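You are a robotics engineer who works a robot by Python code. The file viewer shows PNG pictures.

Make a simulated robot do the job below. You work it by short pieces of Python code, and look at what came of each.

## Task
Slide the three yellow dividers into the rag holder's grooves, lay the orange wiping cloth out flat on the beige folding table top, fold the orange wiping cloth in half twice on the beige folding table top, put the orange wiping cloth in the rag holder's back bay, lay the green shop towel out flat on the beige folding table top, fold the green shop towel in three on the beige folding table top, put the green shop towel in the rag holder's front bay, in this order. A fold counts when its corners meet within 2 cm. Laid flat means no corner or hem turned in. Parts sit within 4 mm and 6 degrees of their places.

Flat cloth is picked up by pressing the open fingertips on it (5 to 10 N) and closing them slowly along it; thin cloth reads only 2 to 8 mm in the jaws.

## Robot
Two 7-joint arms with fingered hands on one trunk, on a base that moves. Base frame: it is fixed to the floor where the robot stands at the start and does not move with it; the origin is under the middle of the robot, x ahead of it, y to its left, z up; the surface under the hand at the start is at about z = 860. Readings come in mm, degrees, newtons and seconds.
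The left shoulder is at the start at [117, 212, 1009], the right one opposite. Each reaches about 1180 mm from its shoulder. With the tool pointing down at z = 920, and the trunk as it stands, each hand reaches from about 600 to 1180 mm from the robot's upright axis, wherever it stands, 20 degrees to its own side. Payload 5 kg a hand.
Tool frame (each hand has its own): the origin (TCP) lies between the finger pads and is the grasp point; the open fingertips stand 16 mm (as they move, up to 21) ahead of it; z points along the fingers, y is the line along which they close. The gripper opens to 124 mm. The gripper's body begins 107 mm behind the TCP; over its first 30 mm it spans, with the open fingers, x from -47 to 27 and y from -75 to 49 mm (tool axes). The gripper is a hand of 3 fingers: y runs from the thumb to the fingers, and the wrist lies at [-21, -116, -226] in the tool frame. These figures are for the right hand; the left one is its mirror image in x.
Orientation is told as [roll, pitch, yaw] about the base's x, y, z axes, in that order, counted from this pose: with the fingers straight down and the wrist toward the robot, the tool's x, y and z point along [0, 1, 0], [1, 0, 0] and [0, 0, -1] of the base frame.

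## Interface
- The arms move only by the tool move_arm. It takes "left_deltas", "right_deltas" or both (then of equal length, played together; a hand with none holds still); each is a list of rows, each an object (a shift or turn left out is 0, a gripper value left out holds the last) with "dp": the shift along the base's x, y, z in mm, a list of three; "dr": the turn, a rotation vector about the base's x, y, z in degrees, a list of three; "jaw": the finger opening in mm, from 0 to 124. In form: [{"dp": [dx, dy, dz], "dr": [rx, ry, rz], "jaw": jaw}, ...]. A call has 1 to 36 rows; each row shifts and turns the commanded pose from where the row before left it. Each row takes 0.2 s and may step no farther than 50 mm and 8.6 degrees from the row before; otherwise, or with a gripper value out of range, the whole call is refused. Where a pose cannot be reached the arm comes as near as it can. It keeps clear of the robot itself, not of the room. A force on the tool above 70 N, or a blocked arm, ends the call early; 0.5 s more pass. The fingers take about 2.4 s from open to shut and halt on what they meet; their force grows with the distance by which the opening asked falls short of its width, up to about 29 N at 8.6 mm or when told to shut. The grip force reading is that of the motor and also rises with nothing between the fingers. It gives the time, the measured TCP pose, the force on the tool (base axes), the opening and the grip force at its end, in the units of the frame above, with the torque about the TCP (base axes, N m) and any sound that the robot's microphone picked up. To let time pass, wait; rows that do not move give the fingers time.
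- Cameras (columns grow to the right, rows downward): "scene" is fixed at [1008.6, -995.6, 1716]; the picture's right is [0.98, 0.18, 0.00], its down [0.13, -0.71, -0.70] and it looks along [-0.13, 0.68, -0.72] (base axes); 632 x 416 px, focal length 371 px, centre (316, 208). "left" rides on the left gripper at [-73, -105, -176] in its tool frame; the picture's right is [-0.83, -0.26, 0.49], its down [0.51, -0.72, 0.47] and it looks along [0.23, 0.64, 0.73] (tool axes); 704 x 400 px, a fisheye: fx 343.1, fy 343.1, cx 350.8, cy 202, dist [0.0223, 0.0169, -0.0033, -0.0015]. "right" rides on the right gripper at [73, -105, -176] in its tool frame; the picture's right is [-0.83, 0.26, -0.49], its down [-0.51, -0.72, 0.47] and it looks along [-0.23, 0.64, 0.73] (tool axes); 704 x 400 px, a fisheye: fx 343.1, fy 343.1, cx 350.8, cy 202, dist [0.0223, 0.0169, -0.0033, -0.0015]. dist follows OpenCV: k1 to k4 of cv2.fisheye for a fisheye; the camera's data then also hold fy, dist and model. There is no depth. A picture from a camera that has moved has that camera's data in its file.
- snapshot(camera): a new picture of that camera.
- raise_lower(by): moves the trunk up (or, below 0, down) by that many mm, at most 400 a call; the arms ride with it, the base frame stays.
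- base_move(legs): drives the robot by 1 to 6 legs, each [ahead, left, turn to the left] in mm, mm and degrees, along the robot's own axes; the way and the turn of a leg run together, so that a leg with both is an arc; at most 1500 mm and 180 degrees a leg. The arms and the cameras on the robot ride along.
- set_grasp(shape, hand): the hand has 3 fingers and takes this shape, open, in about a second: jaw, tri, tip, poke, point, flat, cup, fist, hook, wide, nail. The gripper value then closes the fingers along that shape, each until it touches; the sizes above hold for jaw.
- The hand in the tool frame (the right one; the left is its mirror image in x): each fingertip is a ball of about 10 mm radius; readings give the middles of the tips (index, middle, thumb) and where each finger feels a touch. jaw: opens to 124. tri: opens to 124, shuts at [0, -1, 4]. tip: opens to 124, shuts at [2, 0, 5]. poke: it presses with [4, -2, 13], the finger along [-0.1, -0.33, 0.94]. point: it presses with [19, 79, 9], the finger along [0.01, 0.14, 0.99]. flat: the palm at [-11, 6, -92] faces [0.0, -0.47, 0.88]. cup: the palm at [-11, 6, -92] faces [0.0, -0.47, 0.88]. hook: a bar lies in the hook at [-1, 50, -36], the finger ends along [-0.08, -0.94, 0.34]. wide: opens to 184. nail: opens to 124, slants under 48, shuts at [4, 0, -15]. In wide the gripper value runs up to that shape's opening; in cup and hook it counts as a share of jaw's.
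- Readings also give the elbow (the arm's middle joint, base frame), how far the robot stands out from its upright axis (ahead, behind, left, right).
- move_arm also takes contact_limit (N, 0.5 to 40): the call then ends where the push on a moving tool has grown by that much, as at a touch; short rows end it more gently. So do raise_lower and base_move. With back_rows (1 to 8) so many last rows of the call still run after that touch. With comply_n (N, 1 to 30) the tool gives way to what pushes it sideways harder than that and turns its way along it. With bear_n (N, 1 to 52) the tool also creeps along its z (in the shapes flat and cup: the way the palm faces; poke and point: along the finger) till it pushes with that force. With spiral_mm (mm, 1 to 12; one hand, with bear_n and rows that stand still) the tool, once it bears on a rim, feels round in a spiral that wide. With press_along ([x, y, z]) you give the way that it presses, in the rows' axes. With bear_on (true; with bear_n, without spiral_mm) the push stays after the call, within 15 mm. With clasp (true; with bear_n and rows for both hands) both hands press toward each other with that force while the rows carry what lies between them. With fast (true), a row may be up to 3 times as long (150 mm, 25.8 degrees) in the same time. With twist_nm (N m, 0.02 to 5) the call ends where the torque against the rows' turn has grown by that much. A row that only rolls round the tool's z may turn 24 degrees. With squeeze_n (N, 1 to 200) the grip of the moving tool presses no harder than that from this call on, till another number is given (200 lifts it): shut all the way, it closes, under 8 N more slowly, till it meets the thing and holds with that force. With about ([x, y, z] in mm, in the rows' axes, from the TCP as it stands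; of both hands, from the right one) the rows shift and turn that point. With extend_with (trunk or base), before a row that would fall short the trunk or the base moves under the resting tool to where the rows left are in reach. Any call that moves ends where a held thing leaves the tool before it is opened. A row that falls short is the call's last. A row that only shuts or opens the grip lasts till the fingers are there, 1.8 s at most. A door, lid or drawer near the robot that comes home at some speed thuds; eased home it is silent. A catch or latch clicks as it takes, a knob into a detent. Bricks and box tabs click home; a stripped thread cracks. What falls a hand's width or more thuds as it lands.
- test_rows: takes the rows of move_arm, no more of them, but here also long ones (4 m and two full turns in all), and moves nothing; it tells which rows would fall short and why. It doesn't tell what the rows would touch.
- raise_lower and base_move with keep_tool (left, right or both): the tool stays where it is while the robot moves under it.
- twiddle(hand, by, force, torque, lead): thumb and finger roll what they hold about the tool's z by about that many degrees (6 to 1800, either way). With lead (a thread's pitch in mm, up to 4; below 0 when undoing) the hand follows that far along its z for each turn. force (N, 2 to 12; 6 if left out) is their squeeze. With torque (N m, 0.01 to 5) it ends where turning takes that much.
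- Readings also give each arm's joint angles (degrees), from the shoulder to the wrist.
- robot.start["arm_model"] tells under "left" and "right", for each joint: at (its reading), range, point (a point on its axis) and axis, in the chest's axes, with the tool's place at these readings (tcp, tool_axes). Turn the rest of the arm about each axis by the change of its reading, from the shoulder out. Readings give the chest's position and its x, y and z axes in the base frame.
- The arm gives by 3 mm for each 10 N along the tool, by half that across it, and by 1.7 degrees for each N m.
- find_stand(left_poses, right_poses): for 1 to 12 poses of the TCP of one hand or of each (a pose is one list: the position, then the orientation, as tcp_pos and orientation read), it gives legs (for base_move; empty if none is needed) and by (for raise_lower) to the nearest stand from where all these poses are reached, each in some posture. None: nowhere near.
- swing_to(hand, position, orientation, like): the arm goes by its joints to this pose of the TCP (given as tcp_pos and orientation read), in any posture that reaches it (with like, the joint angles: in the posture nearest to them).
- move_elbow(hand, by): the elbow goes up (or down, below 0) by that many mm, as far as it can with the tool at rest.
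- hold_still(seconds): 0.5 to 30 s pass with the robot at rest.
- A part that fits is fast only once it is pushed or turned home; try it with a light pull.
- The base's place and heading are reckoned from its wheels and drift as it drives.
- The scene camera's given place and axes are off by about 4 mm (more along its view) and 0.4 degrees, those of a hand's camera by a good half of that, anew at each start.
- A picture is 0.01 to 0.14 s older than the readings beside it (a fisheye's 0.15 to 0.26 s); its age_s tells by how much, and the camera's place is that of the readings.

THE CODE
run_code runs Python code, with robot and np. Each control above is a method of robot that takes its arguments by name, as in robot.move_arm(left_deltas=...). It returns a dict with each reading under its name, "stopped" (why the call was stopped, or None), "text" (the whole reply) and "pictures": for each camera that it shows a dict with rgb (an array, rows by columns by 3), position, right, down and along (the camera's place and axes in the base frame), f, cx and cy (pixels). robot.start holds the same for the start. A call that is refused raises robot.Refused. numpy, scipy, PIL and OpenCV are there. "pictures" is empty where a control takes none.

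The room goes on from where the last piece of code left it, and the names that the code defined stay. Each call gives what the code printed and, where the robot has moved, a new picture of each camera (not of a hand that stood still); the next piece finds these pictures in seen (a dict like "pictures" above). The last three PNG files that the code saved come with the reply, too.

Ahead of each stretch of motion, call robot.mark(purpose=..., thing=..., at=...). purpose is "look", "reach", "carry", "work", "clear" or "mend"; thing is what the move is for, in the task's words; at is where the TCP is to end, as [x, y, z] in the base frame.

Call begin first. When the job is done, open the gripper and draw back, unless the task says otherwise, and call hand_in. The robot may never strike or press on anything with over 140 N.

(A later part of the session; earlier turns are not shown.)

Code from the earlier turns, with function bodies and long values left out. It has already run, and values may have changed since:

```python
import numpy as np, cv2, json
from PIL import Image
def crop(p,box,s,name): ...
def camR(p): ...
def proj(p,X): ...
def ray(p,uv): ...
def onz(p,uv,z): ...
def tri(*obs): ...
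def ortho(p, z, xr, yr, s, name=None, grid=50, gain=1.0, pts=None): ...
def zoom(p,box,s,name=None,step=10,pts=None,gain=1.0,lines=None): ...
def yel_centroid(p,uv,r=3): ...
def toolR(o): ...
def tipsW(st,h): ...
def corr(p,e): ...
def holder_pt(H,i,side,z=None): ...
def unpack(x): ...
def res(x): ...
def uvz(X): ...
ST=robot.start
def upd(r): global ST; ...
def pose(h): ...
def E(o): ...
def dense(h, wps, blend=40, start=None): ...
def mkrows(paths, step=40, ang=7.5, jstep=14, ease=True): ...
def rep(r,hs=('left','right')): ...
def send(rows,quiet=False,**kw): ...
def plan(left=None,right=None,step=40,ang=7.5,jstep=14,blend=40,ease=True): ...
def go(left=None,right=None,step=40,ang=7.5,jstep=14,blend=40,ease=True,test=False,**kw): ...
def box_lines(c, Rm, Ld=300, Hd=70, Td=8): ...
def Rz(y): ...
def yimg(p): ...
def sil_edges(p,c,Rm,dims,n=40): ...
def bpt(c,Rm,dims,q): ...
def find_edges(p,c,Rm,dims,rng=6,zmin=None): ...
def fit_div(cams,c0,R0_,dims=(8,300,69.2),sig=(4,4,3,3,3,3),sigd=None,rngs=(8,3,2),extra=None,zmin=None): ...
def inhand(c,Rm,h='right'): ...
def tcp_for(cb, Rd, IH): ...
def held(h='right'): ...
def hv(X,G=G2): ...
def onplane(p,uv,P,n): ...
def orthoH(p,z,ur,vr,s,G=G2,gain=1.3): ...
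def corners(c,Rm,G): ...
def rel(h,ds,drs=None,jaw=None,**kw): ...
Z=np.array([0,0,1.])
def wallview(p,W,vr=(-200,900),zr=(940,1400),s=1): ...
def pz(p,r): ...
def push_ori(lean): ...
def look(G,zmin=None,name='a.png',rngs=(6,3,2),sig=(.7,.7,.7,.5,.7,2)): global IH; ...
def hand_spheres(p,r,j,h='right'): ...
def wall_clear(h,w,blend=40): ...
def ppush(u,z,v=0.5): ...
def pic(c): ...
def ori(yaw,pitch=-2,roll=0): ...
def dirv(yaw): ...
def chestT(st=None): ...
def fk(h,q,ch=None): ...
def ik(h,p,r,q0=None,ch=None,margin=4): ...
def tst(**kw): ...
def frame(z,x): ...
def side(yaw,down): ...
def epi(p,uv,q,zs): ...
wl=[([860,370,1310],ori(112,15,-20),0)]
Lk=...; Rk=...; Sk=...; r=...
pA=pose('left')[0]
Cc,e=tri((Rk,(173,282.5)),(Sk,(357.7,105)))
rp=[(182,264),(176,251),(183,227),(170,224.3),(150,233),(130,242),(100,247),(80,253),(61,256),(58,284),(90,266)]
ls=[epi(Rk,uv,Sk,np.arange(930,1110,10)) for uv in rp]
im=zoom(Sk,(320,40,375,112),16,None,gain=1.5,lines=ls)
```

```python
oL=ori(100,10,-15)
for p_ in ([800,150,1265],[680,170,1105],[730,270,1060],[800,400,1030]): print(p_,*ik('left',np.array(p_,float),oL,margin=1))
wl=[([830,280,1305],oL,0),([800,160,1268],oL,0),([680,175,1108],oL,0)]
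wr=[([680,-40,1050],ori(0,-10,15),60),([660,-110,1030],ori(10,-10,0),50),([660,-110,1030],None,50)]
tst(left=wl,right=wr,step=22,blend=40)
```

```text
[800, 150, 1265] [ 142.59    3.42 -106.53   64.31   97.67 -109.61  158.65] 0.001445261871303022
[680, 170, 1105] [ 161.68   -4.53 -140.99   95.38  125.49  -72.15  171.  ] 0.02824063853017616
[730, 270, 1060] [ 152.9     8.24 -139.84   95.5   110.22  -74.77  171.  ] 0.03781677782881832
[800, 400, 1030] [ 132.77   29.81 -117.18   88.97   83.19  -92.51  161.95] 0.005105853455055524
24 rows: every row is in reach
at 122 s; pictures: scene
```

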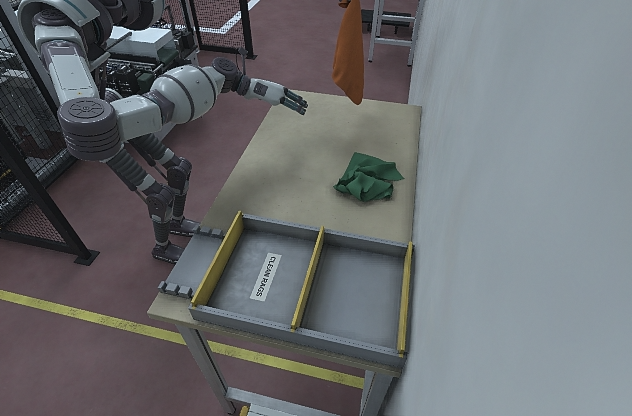

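```python
oL=ori(85,5,-10)
for p_ in ([800,200,1262],[690,265,1108],[760,335,1060],[860,430,1030]): print(p_,*ik('left',np.array(p_,float),oL,margin=1))
wl=[([830,290,1305],ori(98,10,-15),0),([800,205,1268],oL,0),([690,265,1108],oL,0)]
wr=[([680,-10,1050],ori(0,-10,15),60),([670,-50,1030],ori(10,-10,0),50),([670,-50,1030],None,50)]
r=tst(left=wl,right=wr,step=20,blend=30)
if 'every row' in r['text']:
    robot.mark(purpose='work',thing='orange wiping cloth',at=[690,265,1108])
    r=go(left=wl,right=wr,step=20,blend=30); print(r['left_joint angles'],r['right_joint angles'])
    Lk=pic('left'); Rk=pic('right'); Sk=pic('scene')
    zoom(Sk,(250,30,390,170),8,'a.png',gain=1.5)
    zoom(Rk,(0,0,340,280),4,'b.png',gain=1.4,step=20)
```

```text
[800, 200, 1262] [ 143.86    9.08 -108.16   70.64   93.55 -107.49  141.02] 0.001924945285196609
[690, 265, 1108] [ 139.67   22.61 -112.07  101.72   90.36 -101.15  161.11] 0.0046430685412488315
[760, 335, 1060] [ 136.01   26.12 -116.35   94.51   83.8   -95.59  152.27] 0.004563602307819554
[860, 430, 1030] [ 132.06   27.3  -119.56   78.3    79.93  -88.16  137.59] 0.003919576186064656
23 rows: every row is in reach
left [690.9, 265.7, 1107.0] [-10.2, 4.9, 84.9] F [0.5, -0.5, -0.3] T [0.0, 0.03, 0.01] w 10.3 g 15.6
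right [667.2, -48.8, 1030.9] [-0.1, -10.1, 9.8] F [-0.5, 0.4, -0.6] T [0.02, -0.01, 0.02] w 50.2 g 0.1
  | left joints allow a turn about the tool's z of: [130.0, -40.0] / right joints allow a turn about the tool's z of: [310.0, -30.0]
[142.9, 21.1, -116.6, 101.6, 92.8, -97.2, 161.0] [126.2, 68.3, -107.6, 124.5, -131.8, 53.2, -117.0]
at 127 s; pictures: scene, right, left, a.png, b.png
```

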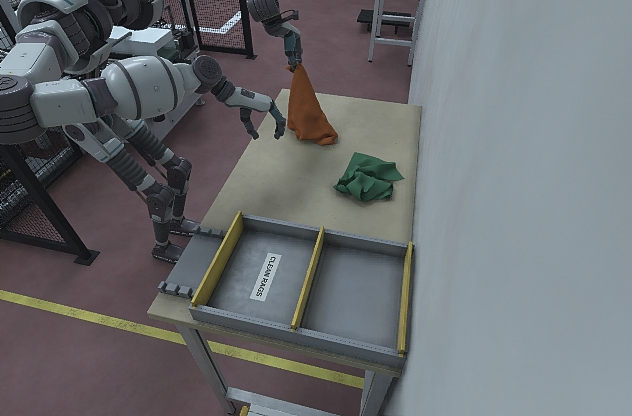

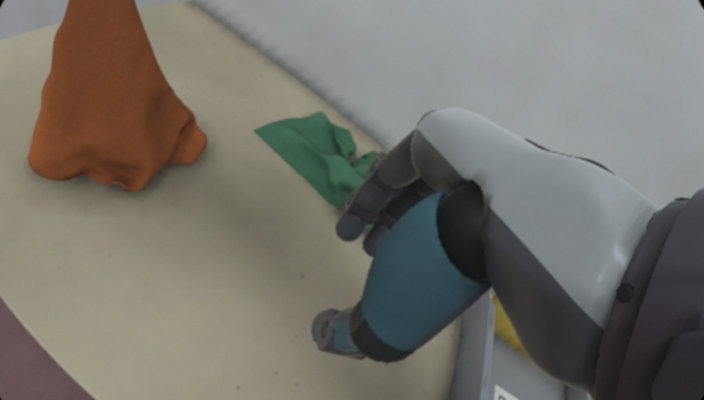

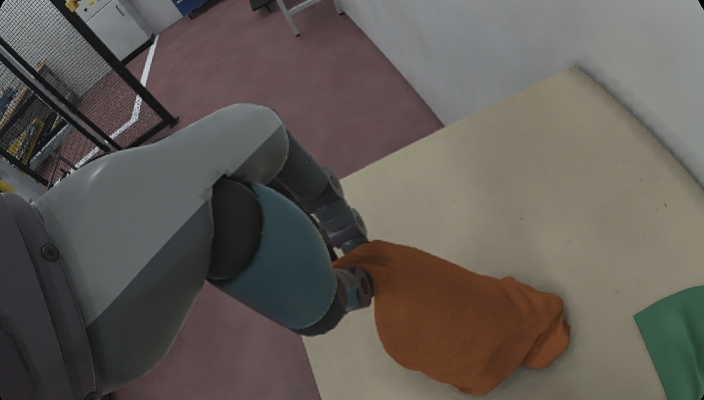

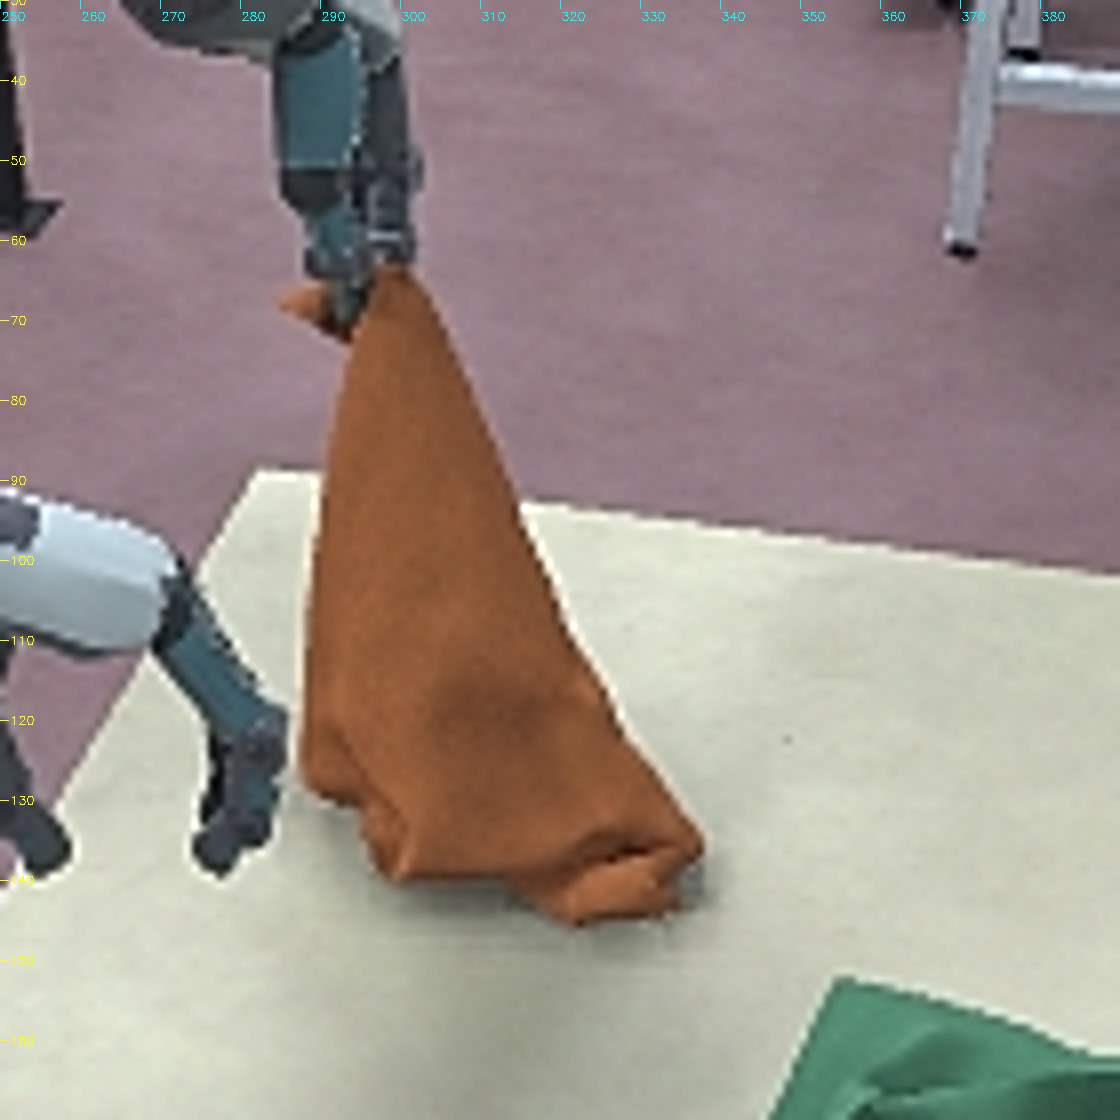

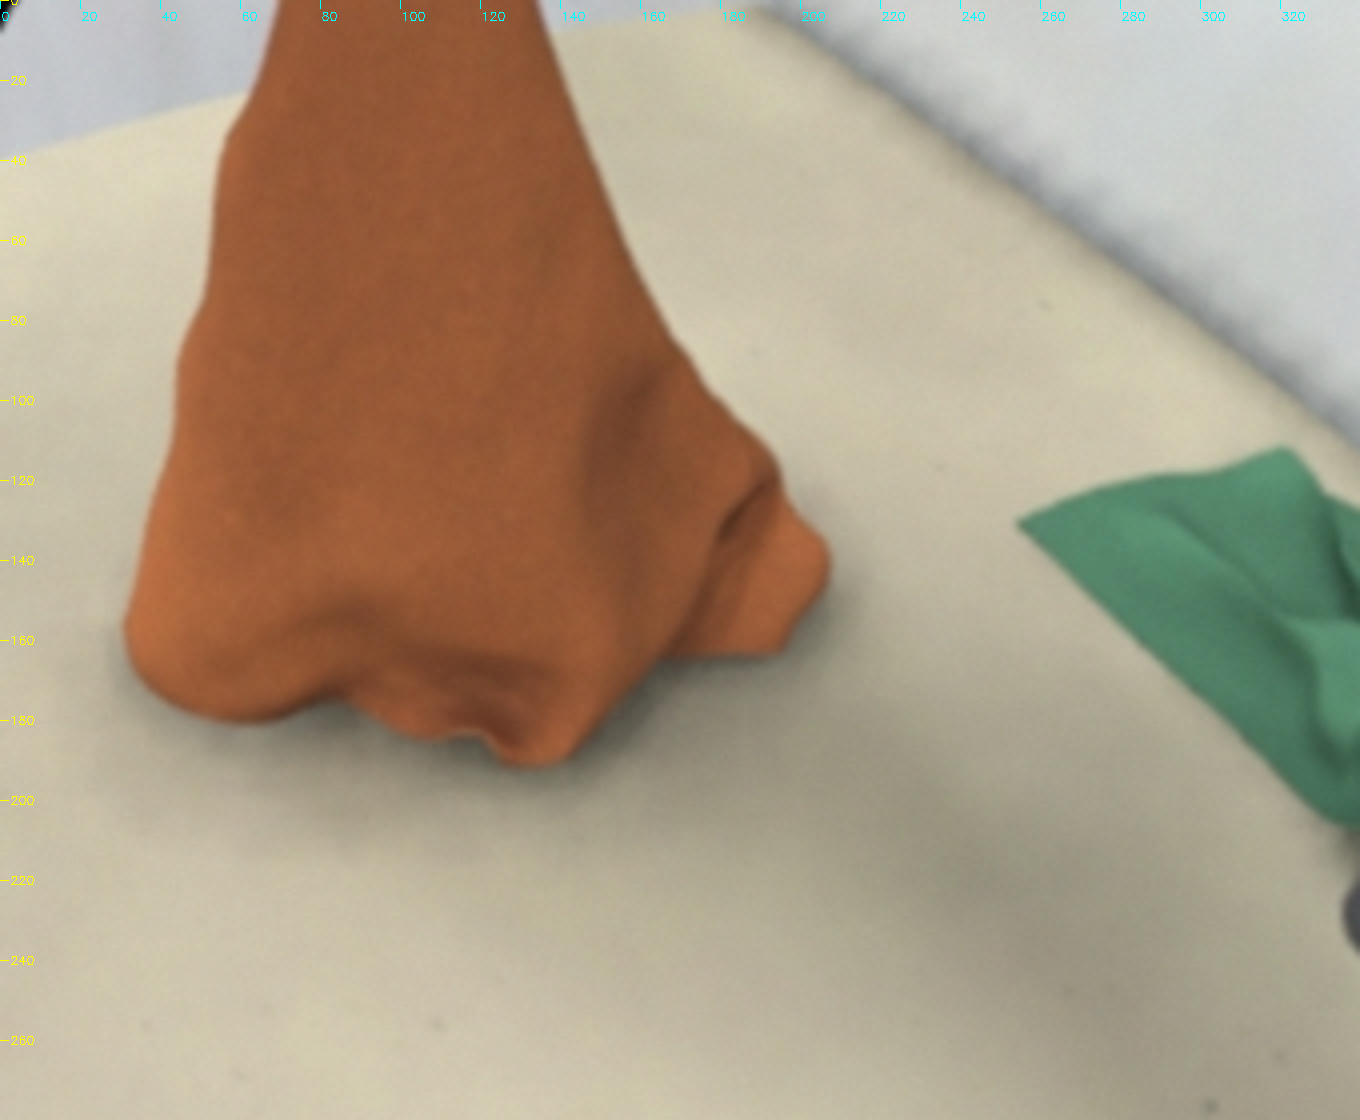

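```python
wl=[([770,325,1068],ori(75,0,-8),0),([880,430,1045],ori(60,0,-5),0)]
r=go(left=wl,step=18,blend=60)
Lk=pic('left'); Rk=pic('right'); Sk=pic('scene')
zoom(Sk,(260,30,400,170),8,'a.png',gain=1.5)
zoom(Rk,(0,0,300,220),4.5,'b.png',gain=1.4,step=20)
```

```text
left [879.3, 429.9, 1045.3] [-5.0, 0.2, 59.8] F [-0.1, 0.3, -0.4] T [-0.01, 0.0, 0.03] w 10.3 g 15.9
  | left joints allow a turn about the tool's z of: [190.0, -90.0]
at 132 s; pictures: scene, left, a.png, b.png
```

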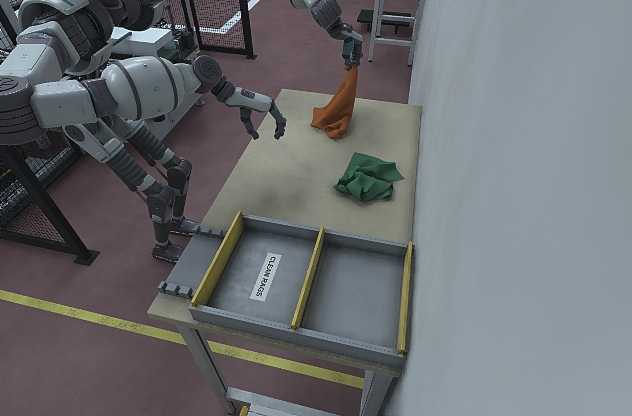

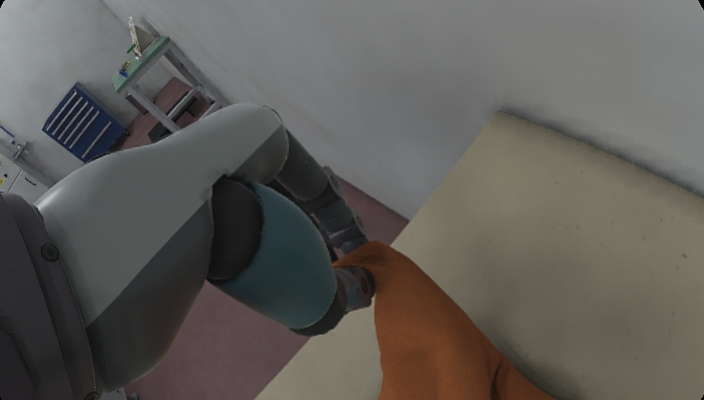

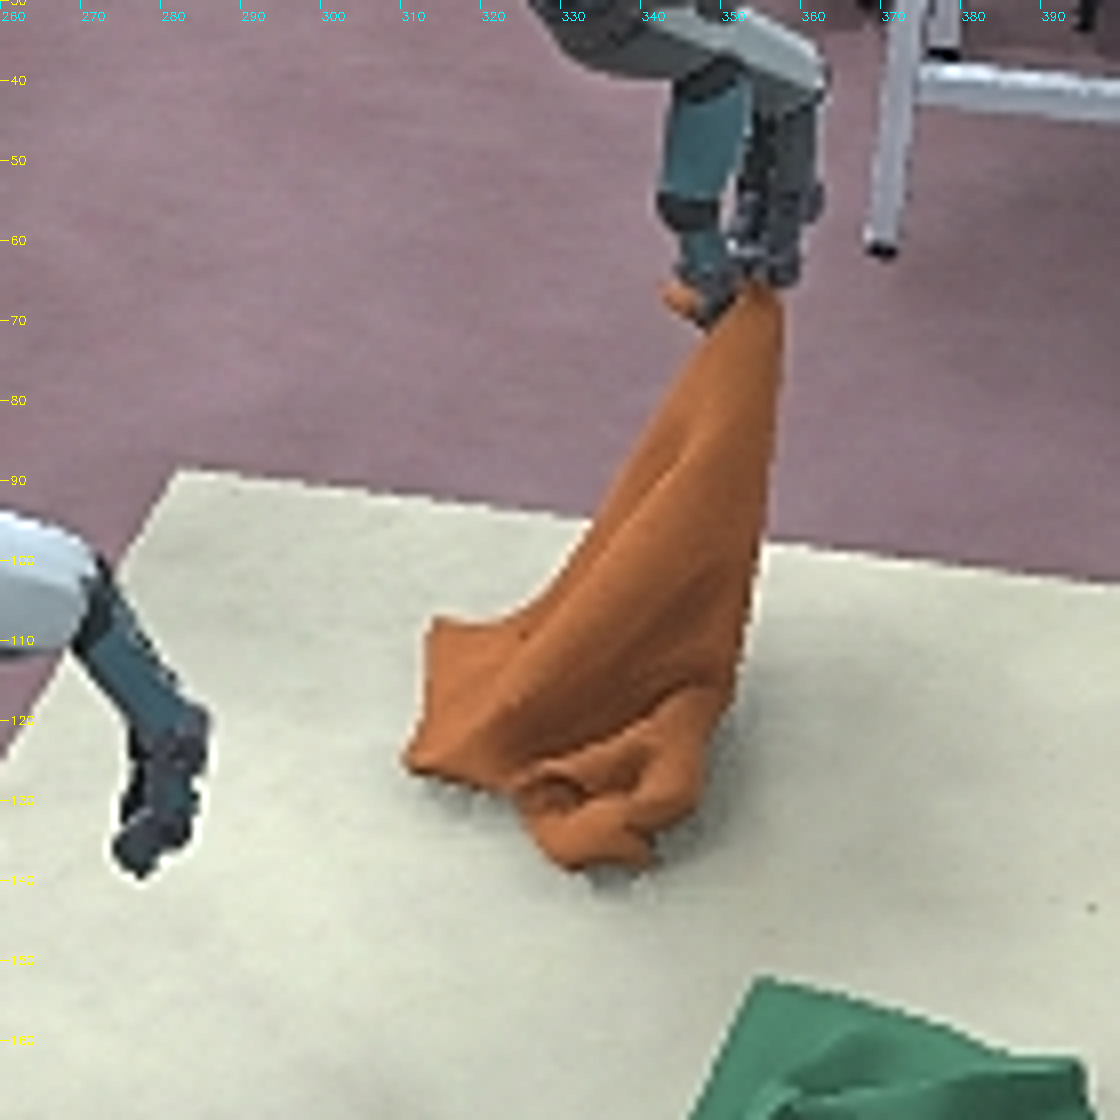

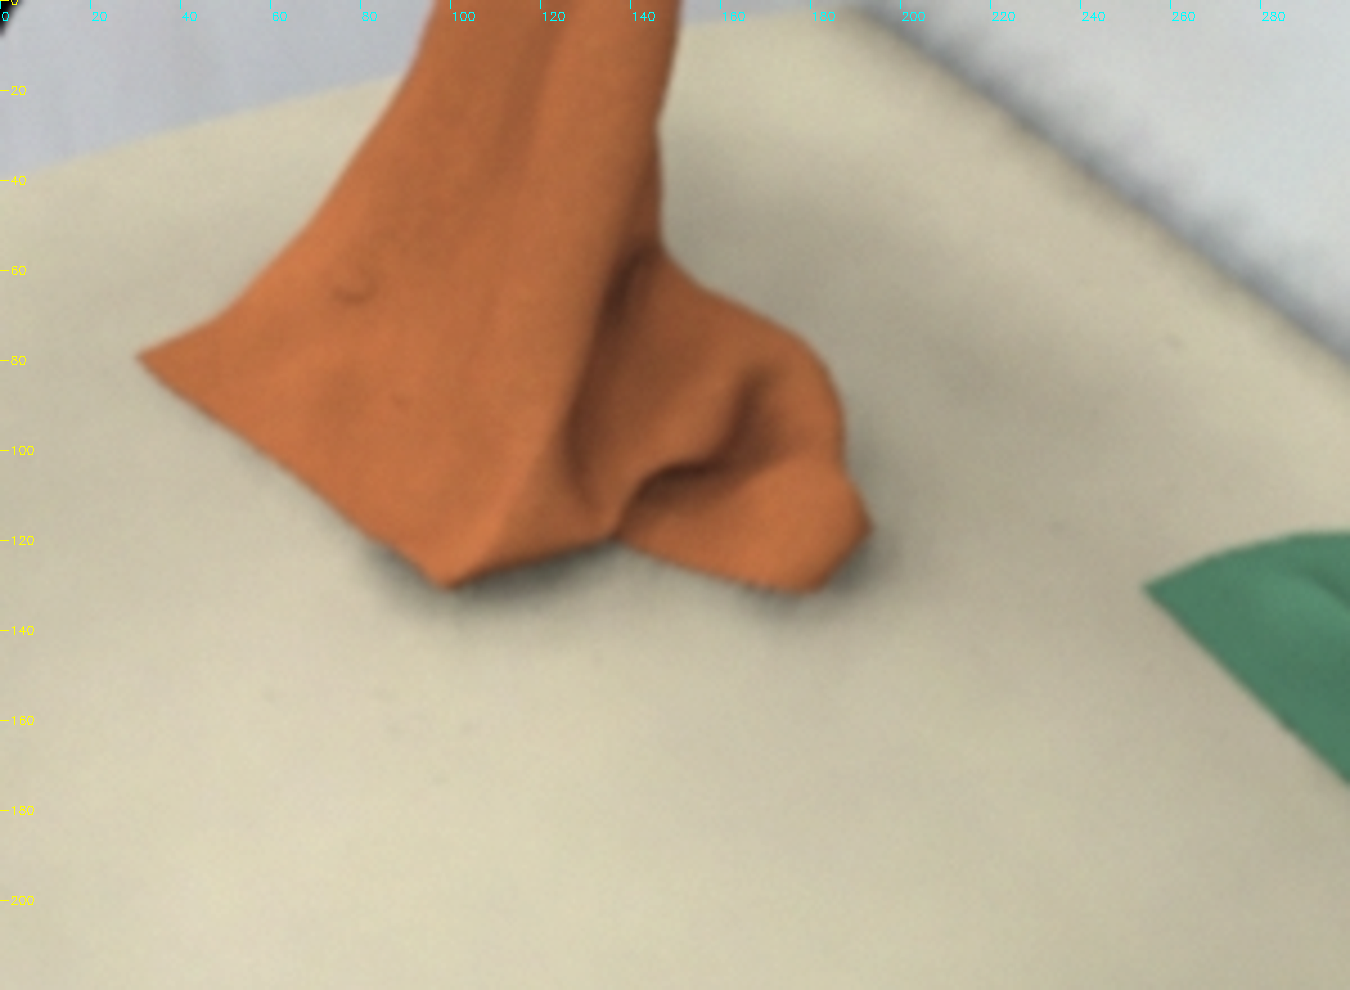

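```python
print(tri((Rk,(30,79.2)),(Sk,(314,107.5))),onz(Rk,(30,79.2),862))
for uv in [(50,70),(65,54),(60,102),(85,120),(99,130),(78,63)]: print(uv,onz(Rk,uv,863),onz(Rk,uv,880))
Image.fromarray(np.hstack([ortho(p,863,(680,960),(180,500),2.3,gain=1.3) for p in (Rk,Sk)])).save('c.png')
```

```text
(array([732.22, 410.58, 859.43]), [0.7, 0.2]) [729.88 405.86 862.  ]
(50, 70) [764.22 407.03 863.  ] [751.59 385.58 880.  ]
(65, 54) [805.26 431.39 863.  ] [790.48 408.66 880.  ]
(60, 102) [738.52 336.39 863.  ] [727.25 318.65 880.  ]
(85, 120) [745.76 287.09 863.  ] [734.11 271.94 880.  ]
(99, 130) [749.38 261.32 863.  ] [737.54 247.53 880.  ]
(78, 63) [809.49 399.2  863.  ] [794.49 378.16 880.  ]
at 132 s; pictures: c.png
```

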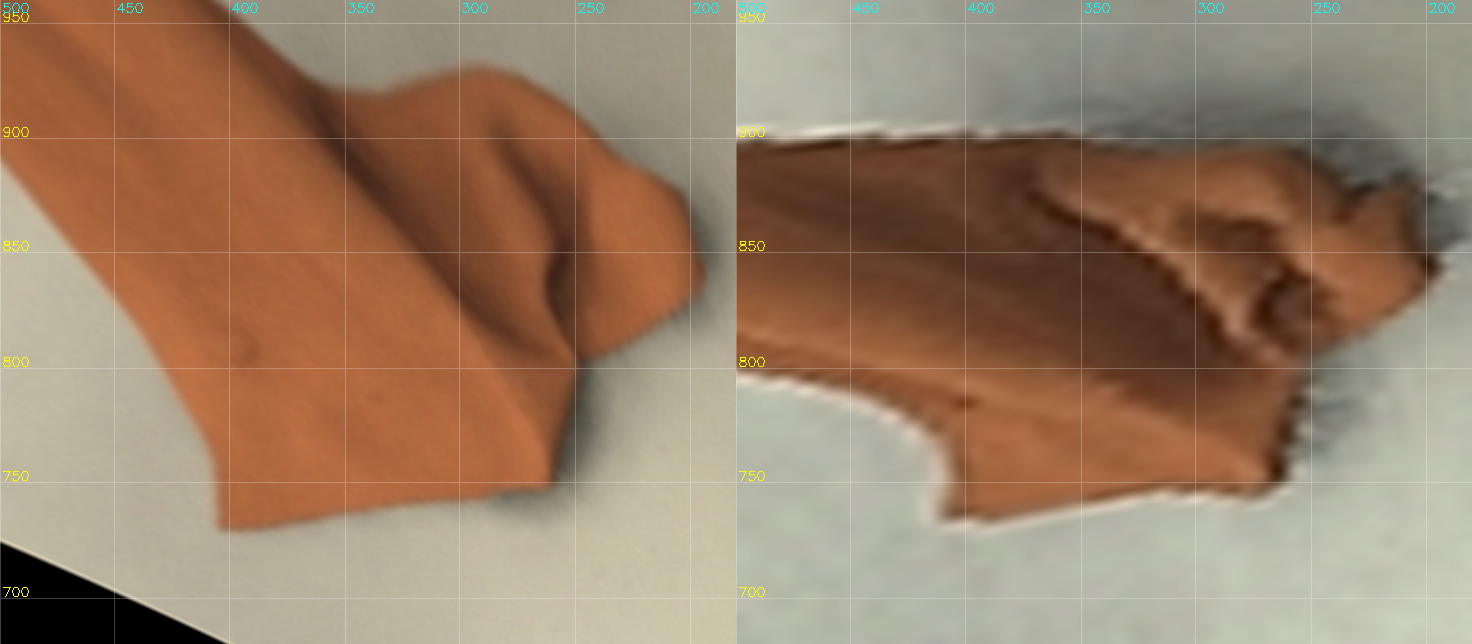

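```python
gB=np.array([757,364,0.]); oR=ori(-62,-2)
print(ik('right',gB+[0,0,876],oR,margin=1))
wr=[([690,230,1000],ori(-35,-5),50),(gB+[-8,0,955],oR,50),(gB+[0,0,915],oR,50)]
r=tst(right=wr,blend=50)
if 'every row' in r['text']:
    robot.mark(purpose='reach',thing='orange wiping cloth',at=[757,364,876])
    r=go(right=wr,blend=50,step=35); print(r['right_joint angles'],r['right_fingertips'])
    Lk=pic('left'); Rk=pic('right'); Sk=pic('scene')
    tw=tipsW(ST,'right'); tw[:,2]=863
    zoom(Rk,(150,100,480,400),4,'b.png',gain=1.4,step=20,pts=proj(Rk,tw))
    zoom(Sk,(260,30,400,170),8,'a.png',gain=1.5,pts=proj(Sk,tw))
```

```text
(array([ 108.67,   -4.43, -102.17,   65.75, -119.43,  103.94,  -46.88]), np.float64(0.015755245543056216))
14 rows: every row is in reach
right [756.9, 362.0, 914.8] [0.3, -1.8, -61.9] F [1.1, 0.0, 0.2] T [-0.03, -0.02, -0.01] w 50.2 g 0.1
  | right joints allow a turn about the tool's z of: [60.0, -120.0]
[111.3, -3.5, -100.8, 67.9, -117.9, 105.8, -47.2] [[7.9, 35.4, 4.3], [-15.1, 34.9, 4.7], [1.1, -35.0, 3.8]]
at 135 s; pictures: scene, right, b.png, a.png
```

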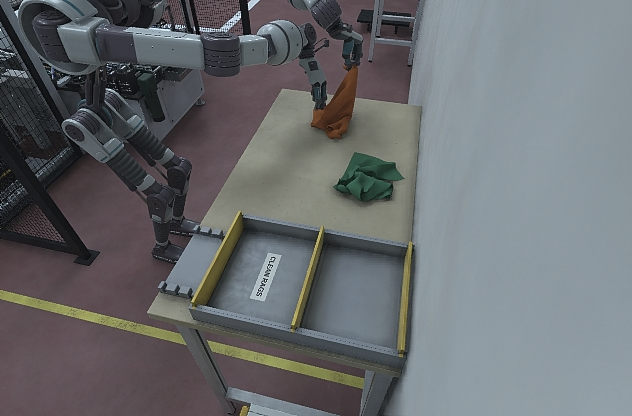

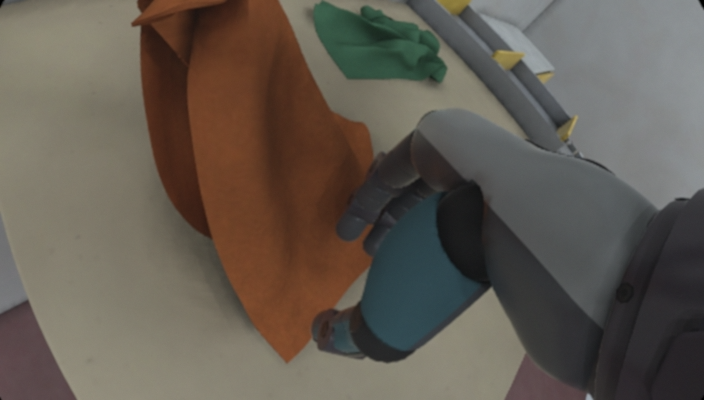

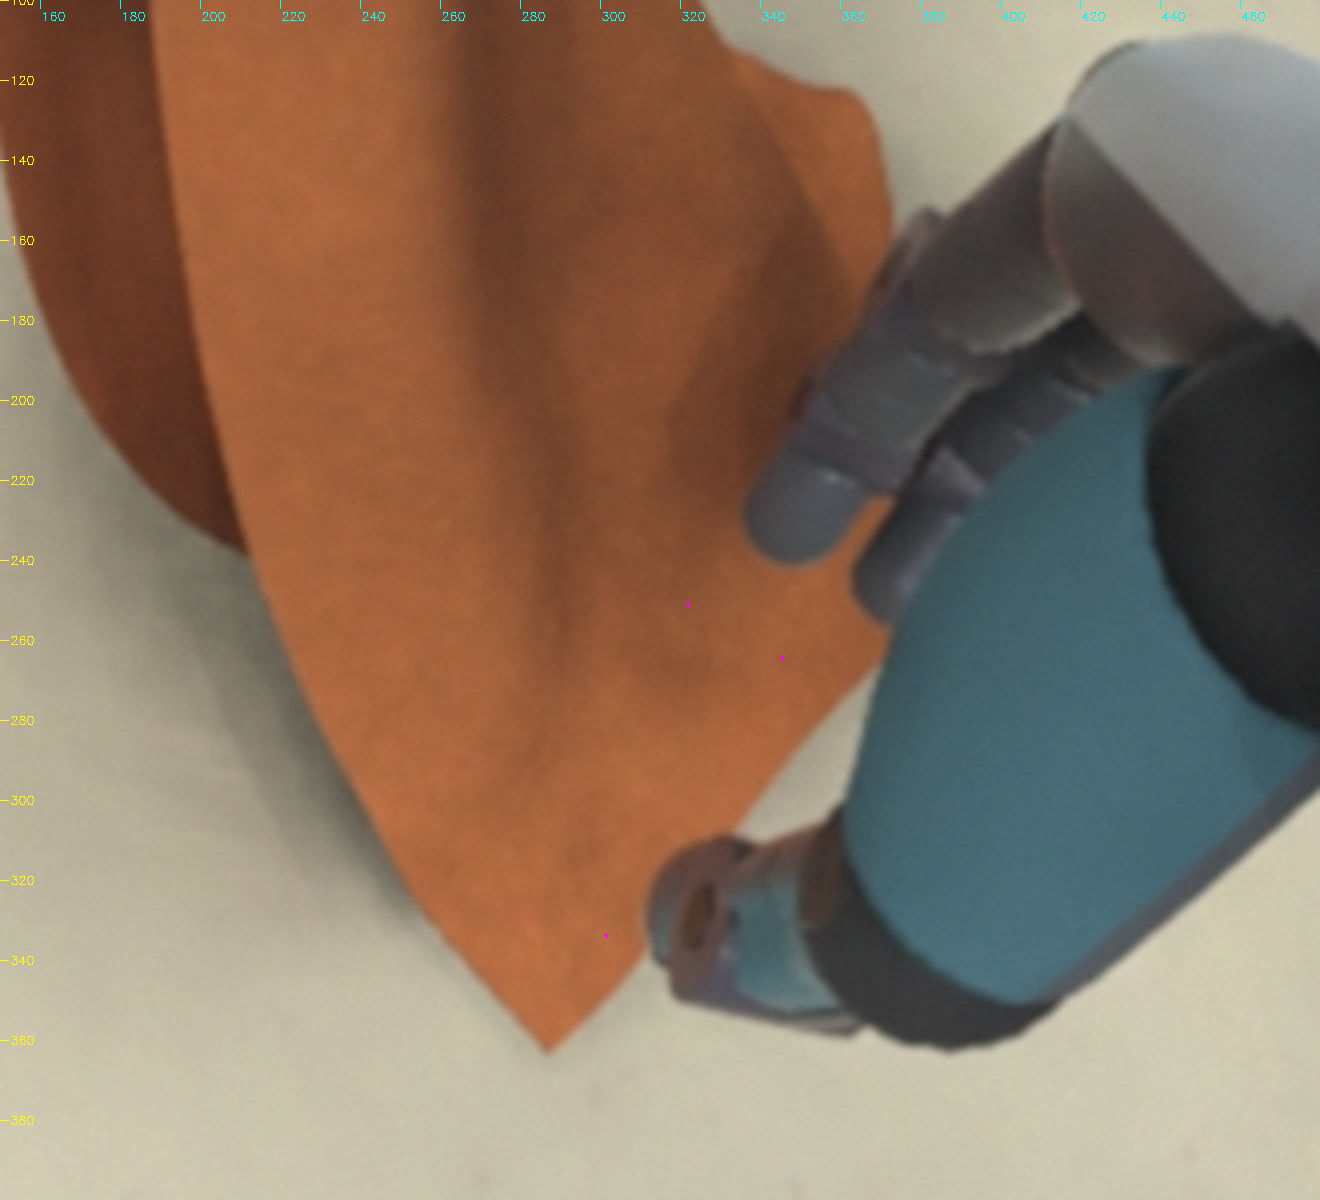

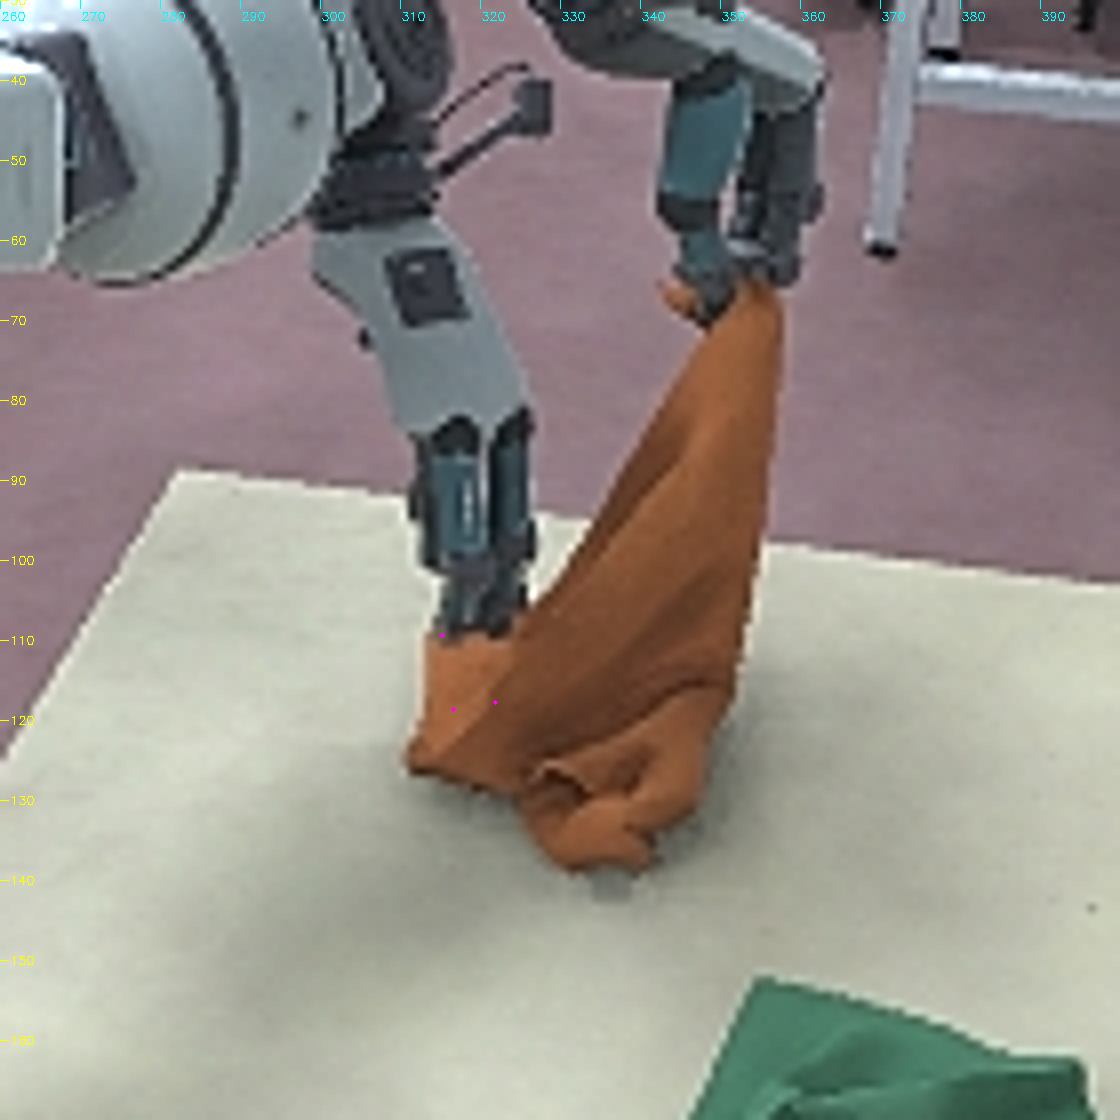

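```python
d=4*dirv(28)-3*dirv(-62)
r=rel('right',[d*.6-8*Z,d*.4-12*Z,-9*Z,-5*Z,-2*Z],quiet=True)
r=rel('right',[0*Z]*10,jaw=[50,44,38,32,26,20,15,10,5,0],bear_n=6,squeeze_n=16)
print(r['right_fingertips'],r.get('right_touch'))
Rk=pic('right'); Sk=pic('scene')
zoom(Rk,(150,100,480,400),4,'b.png',gain=1.4,step=20)
```

```text
right [759.9, 367.8, 874.7] [0.5, -2.1, -61.9] F [-0.5, -0.4, 7.6] T [-0.03, -0.09, -0.03] w 10.0 g 16.5
  | right joints allow a turn about the tool's z of: [60.0, -120.0]
[[8.7, 12.4, 2.9], [-16.0, 9.7, 2.3], [1.7, -6.0, 1.5]] None
at 142 s; pictures: scene, right, b.png
```

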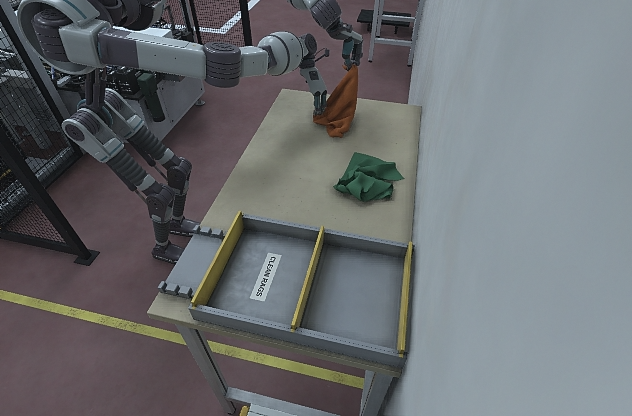

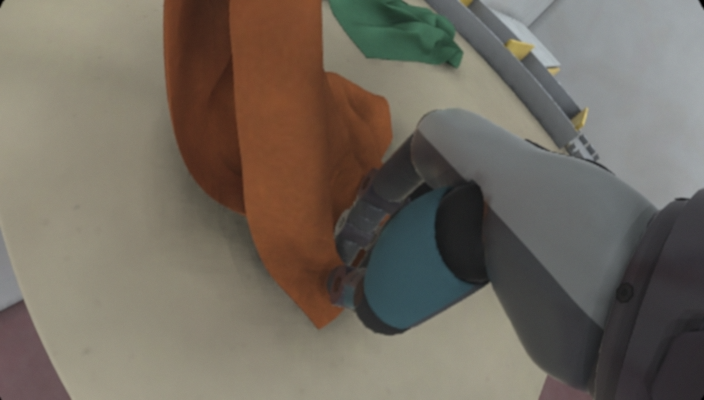

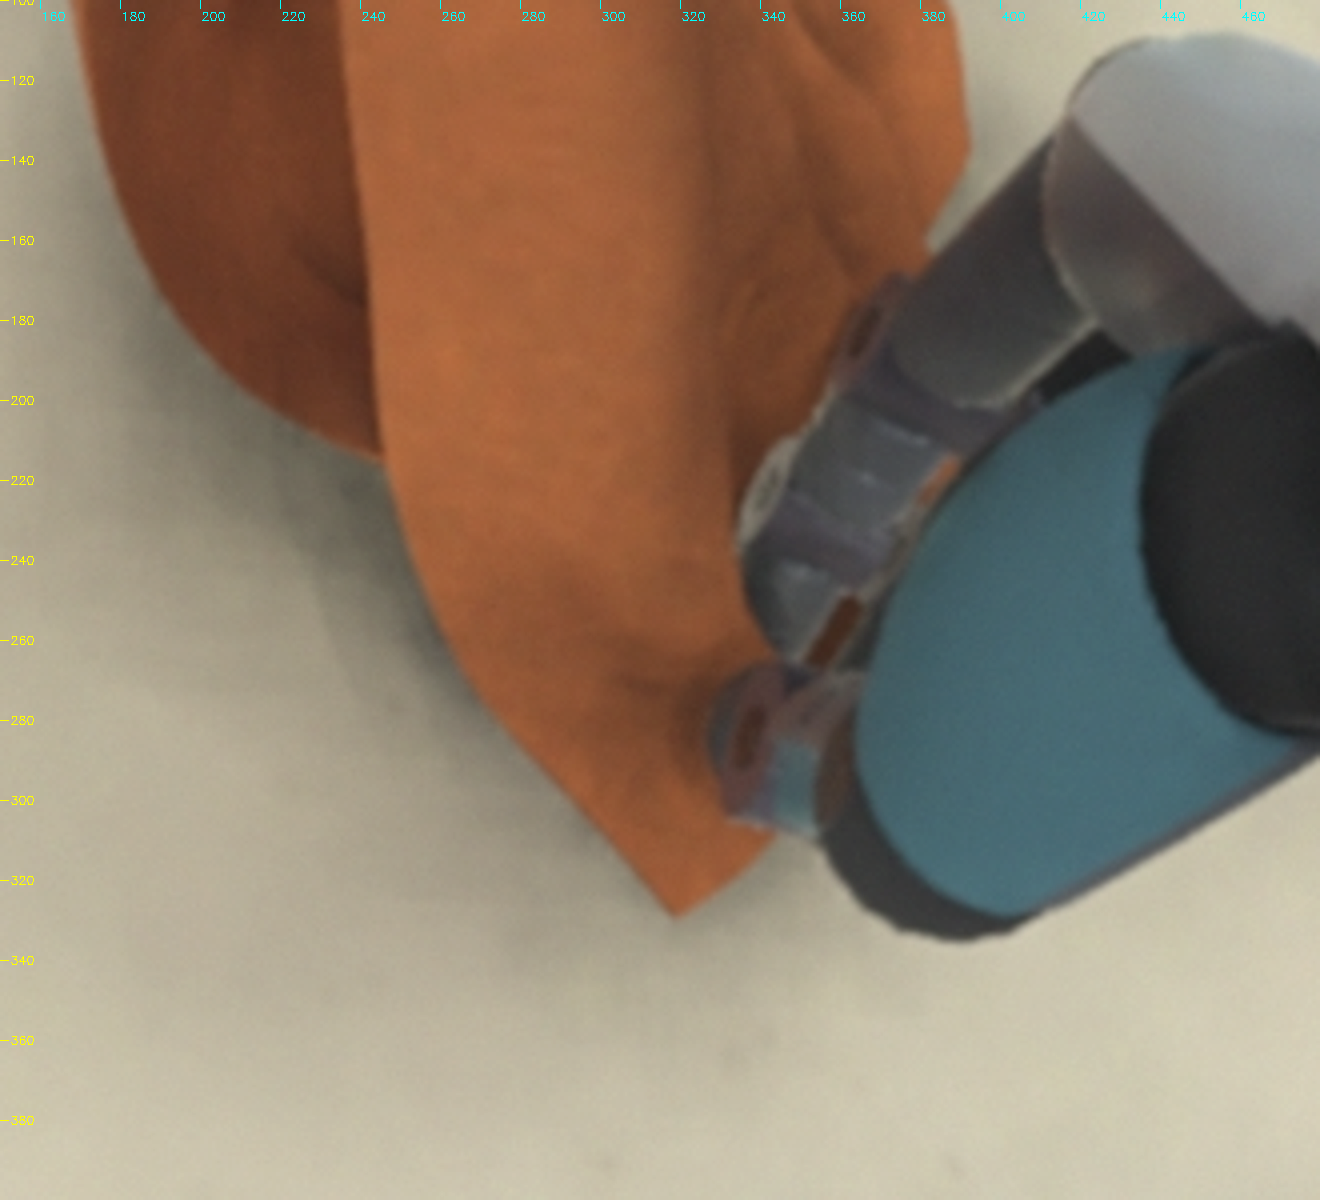

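```python
wr=[([765,355,950],ori(-58,-3),0),([790,290,1070],ori(-30,-5),0),([840,225,1170],ori(-5,-8),0),([880,210,1205],ori(10,-8),0)]
wl=[([884,440,1075],ori(58,0,-5),0),([890,452,1130],ori(52,-2,-4),0),([893,452,1185],ori(47,-4,-2),0),([892,445,1205],ori(45,-5),0)]
r=tst(left=wl,right=wr,step=20,blend=50)
if 'every row' in r['text']:
    robot.mark(purpose='work',thing='orange wiping cloth',at=[880,210,1205])
    r=go(left=wl,right=wr,step=20,ang=6,blend=50)
    robot.hold_still(seconds=0.6)
    Lk=pic('left'); Rk=pic('right'); Sk=pic('scene')
    zoom(Sk,(290,0,420,170),7,'a.png',gain=1.5)
```

```text
22 rows: every row is in reach
left [892.5, 446.1, 1203.7] [-0.3, -5.1, 45.3] F [-0.4, 0.5, -0.8] T [-0.02, 0.0, 0.0] w 10.3 g 15.8
right [879.8, 209.5, 1201.2] [-0.1, -7.6, 9.8] F [-0.1, 0.4, 0.3] T [0.02, -0.01, 0.03] w 3.4 g 16.1
  | left joints allow a turn about the tool's z of: [150.0, -80.0] / right joints allow a turn about the tool's z of: [30.0, -30.0]
at 148 s; pictures: scene, right, left, a.png
```

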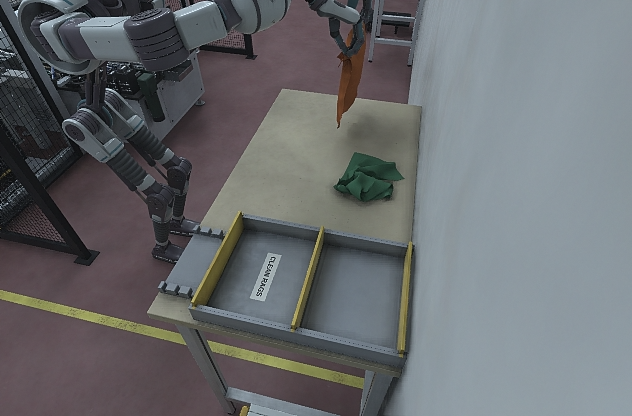

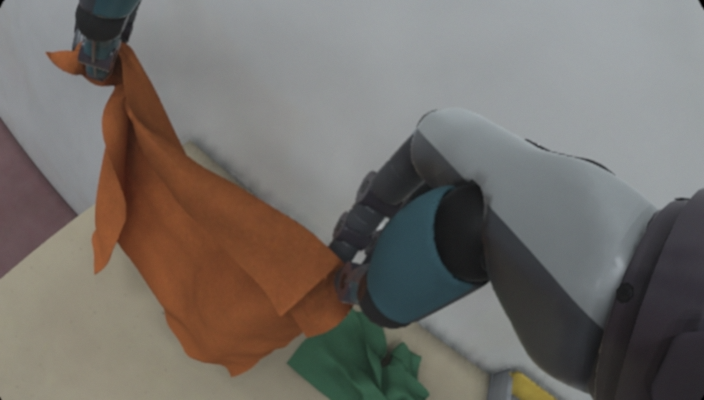

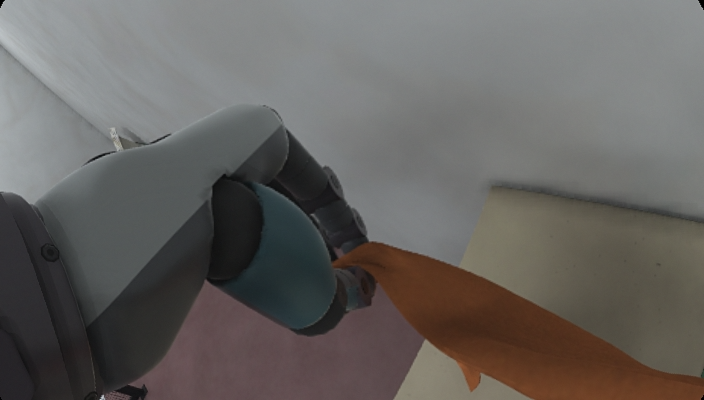

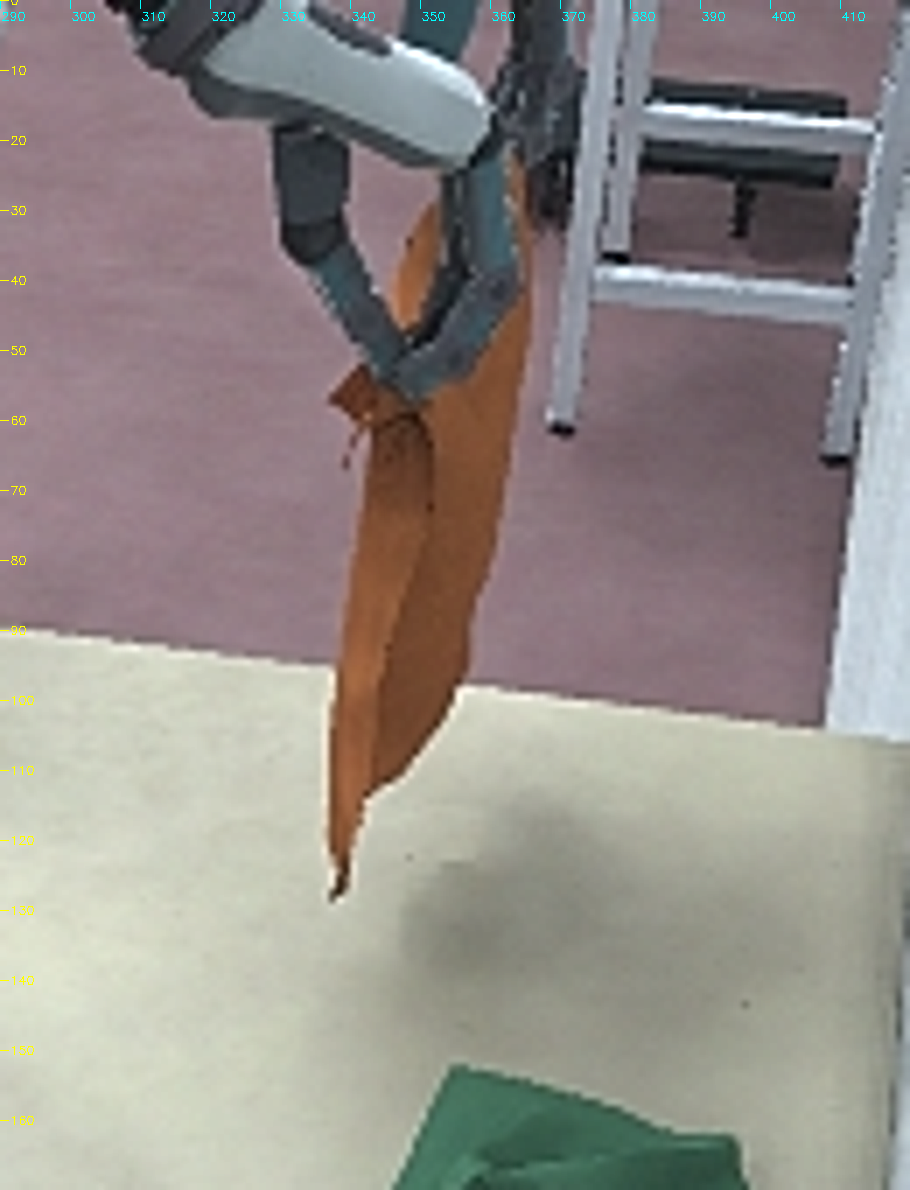

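```python
zoom(Rk,(30,0,400,400),3.4,'b.png',gain=1.4,step=20)
zoom(Lk,(300,200,704,400),3.6,'c.png',gain=1.6,step=20)
print('D',tri((Rk,(96,274)),(Lk,(472,390))),tri((Rk,(96,274)),(Sk,(339,66))))
print('C',tri((Rk,(232,375)),(Sk,(337.5,128.5))))
print('Btip',tri((Rk,(282,316)),(Sk,(337,57))))
print(ST['right_fingertips'],ST['right_joint angles'],ST['left_joint angles'])
```

```text
D (array([852.27, 416.76, 920.28]), [0.3, 0.4]) (array([ 826.47,  368.02, 1069.43]), [13.3, 3.1])
C (array([863.24, 201.49, 908.63]), [0.4, 0.1])
Btip (array([ 844.66,  227.37, 1170.19]), [2.9, 0.6])
[[9.4, 11.1, 4.2], [-15.9, 6.6, 2.4], [-2.9, -3.1, 0.5]] [127.5, 26.3, -90.8, 82.5, -113.8, 66.5, -127.3] [145.5, 28.4, -121.9, 77.5, 76.9, -79.6, 91.7]
at 148 s; pictures: b.png, c.png
```

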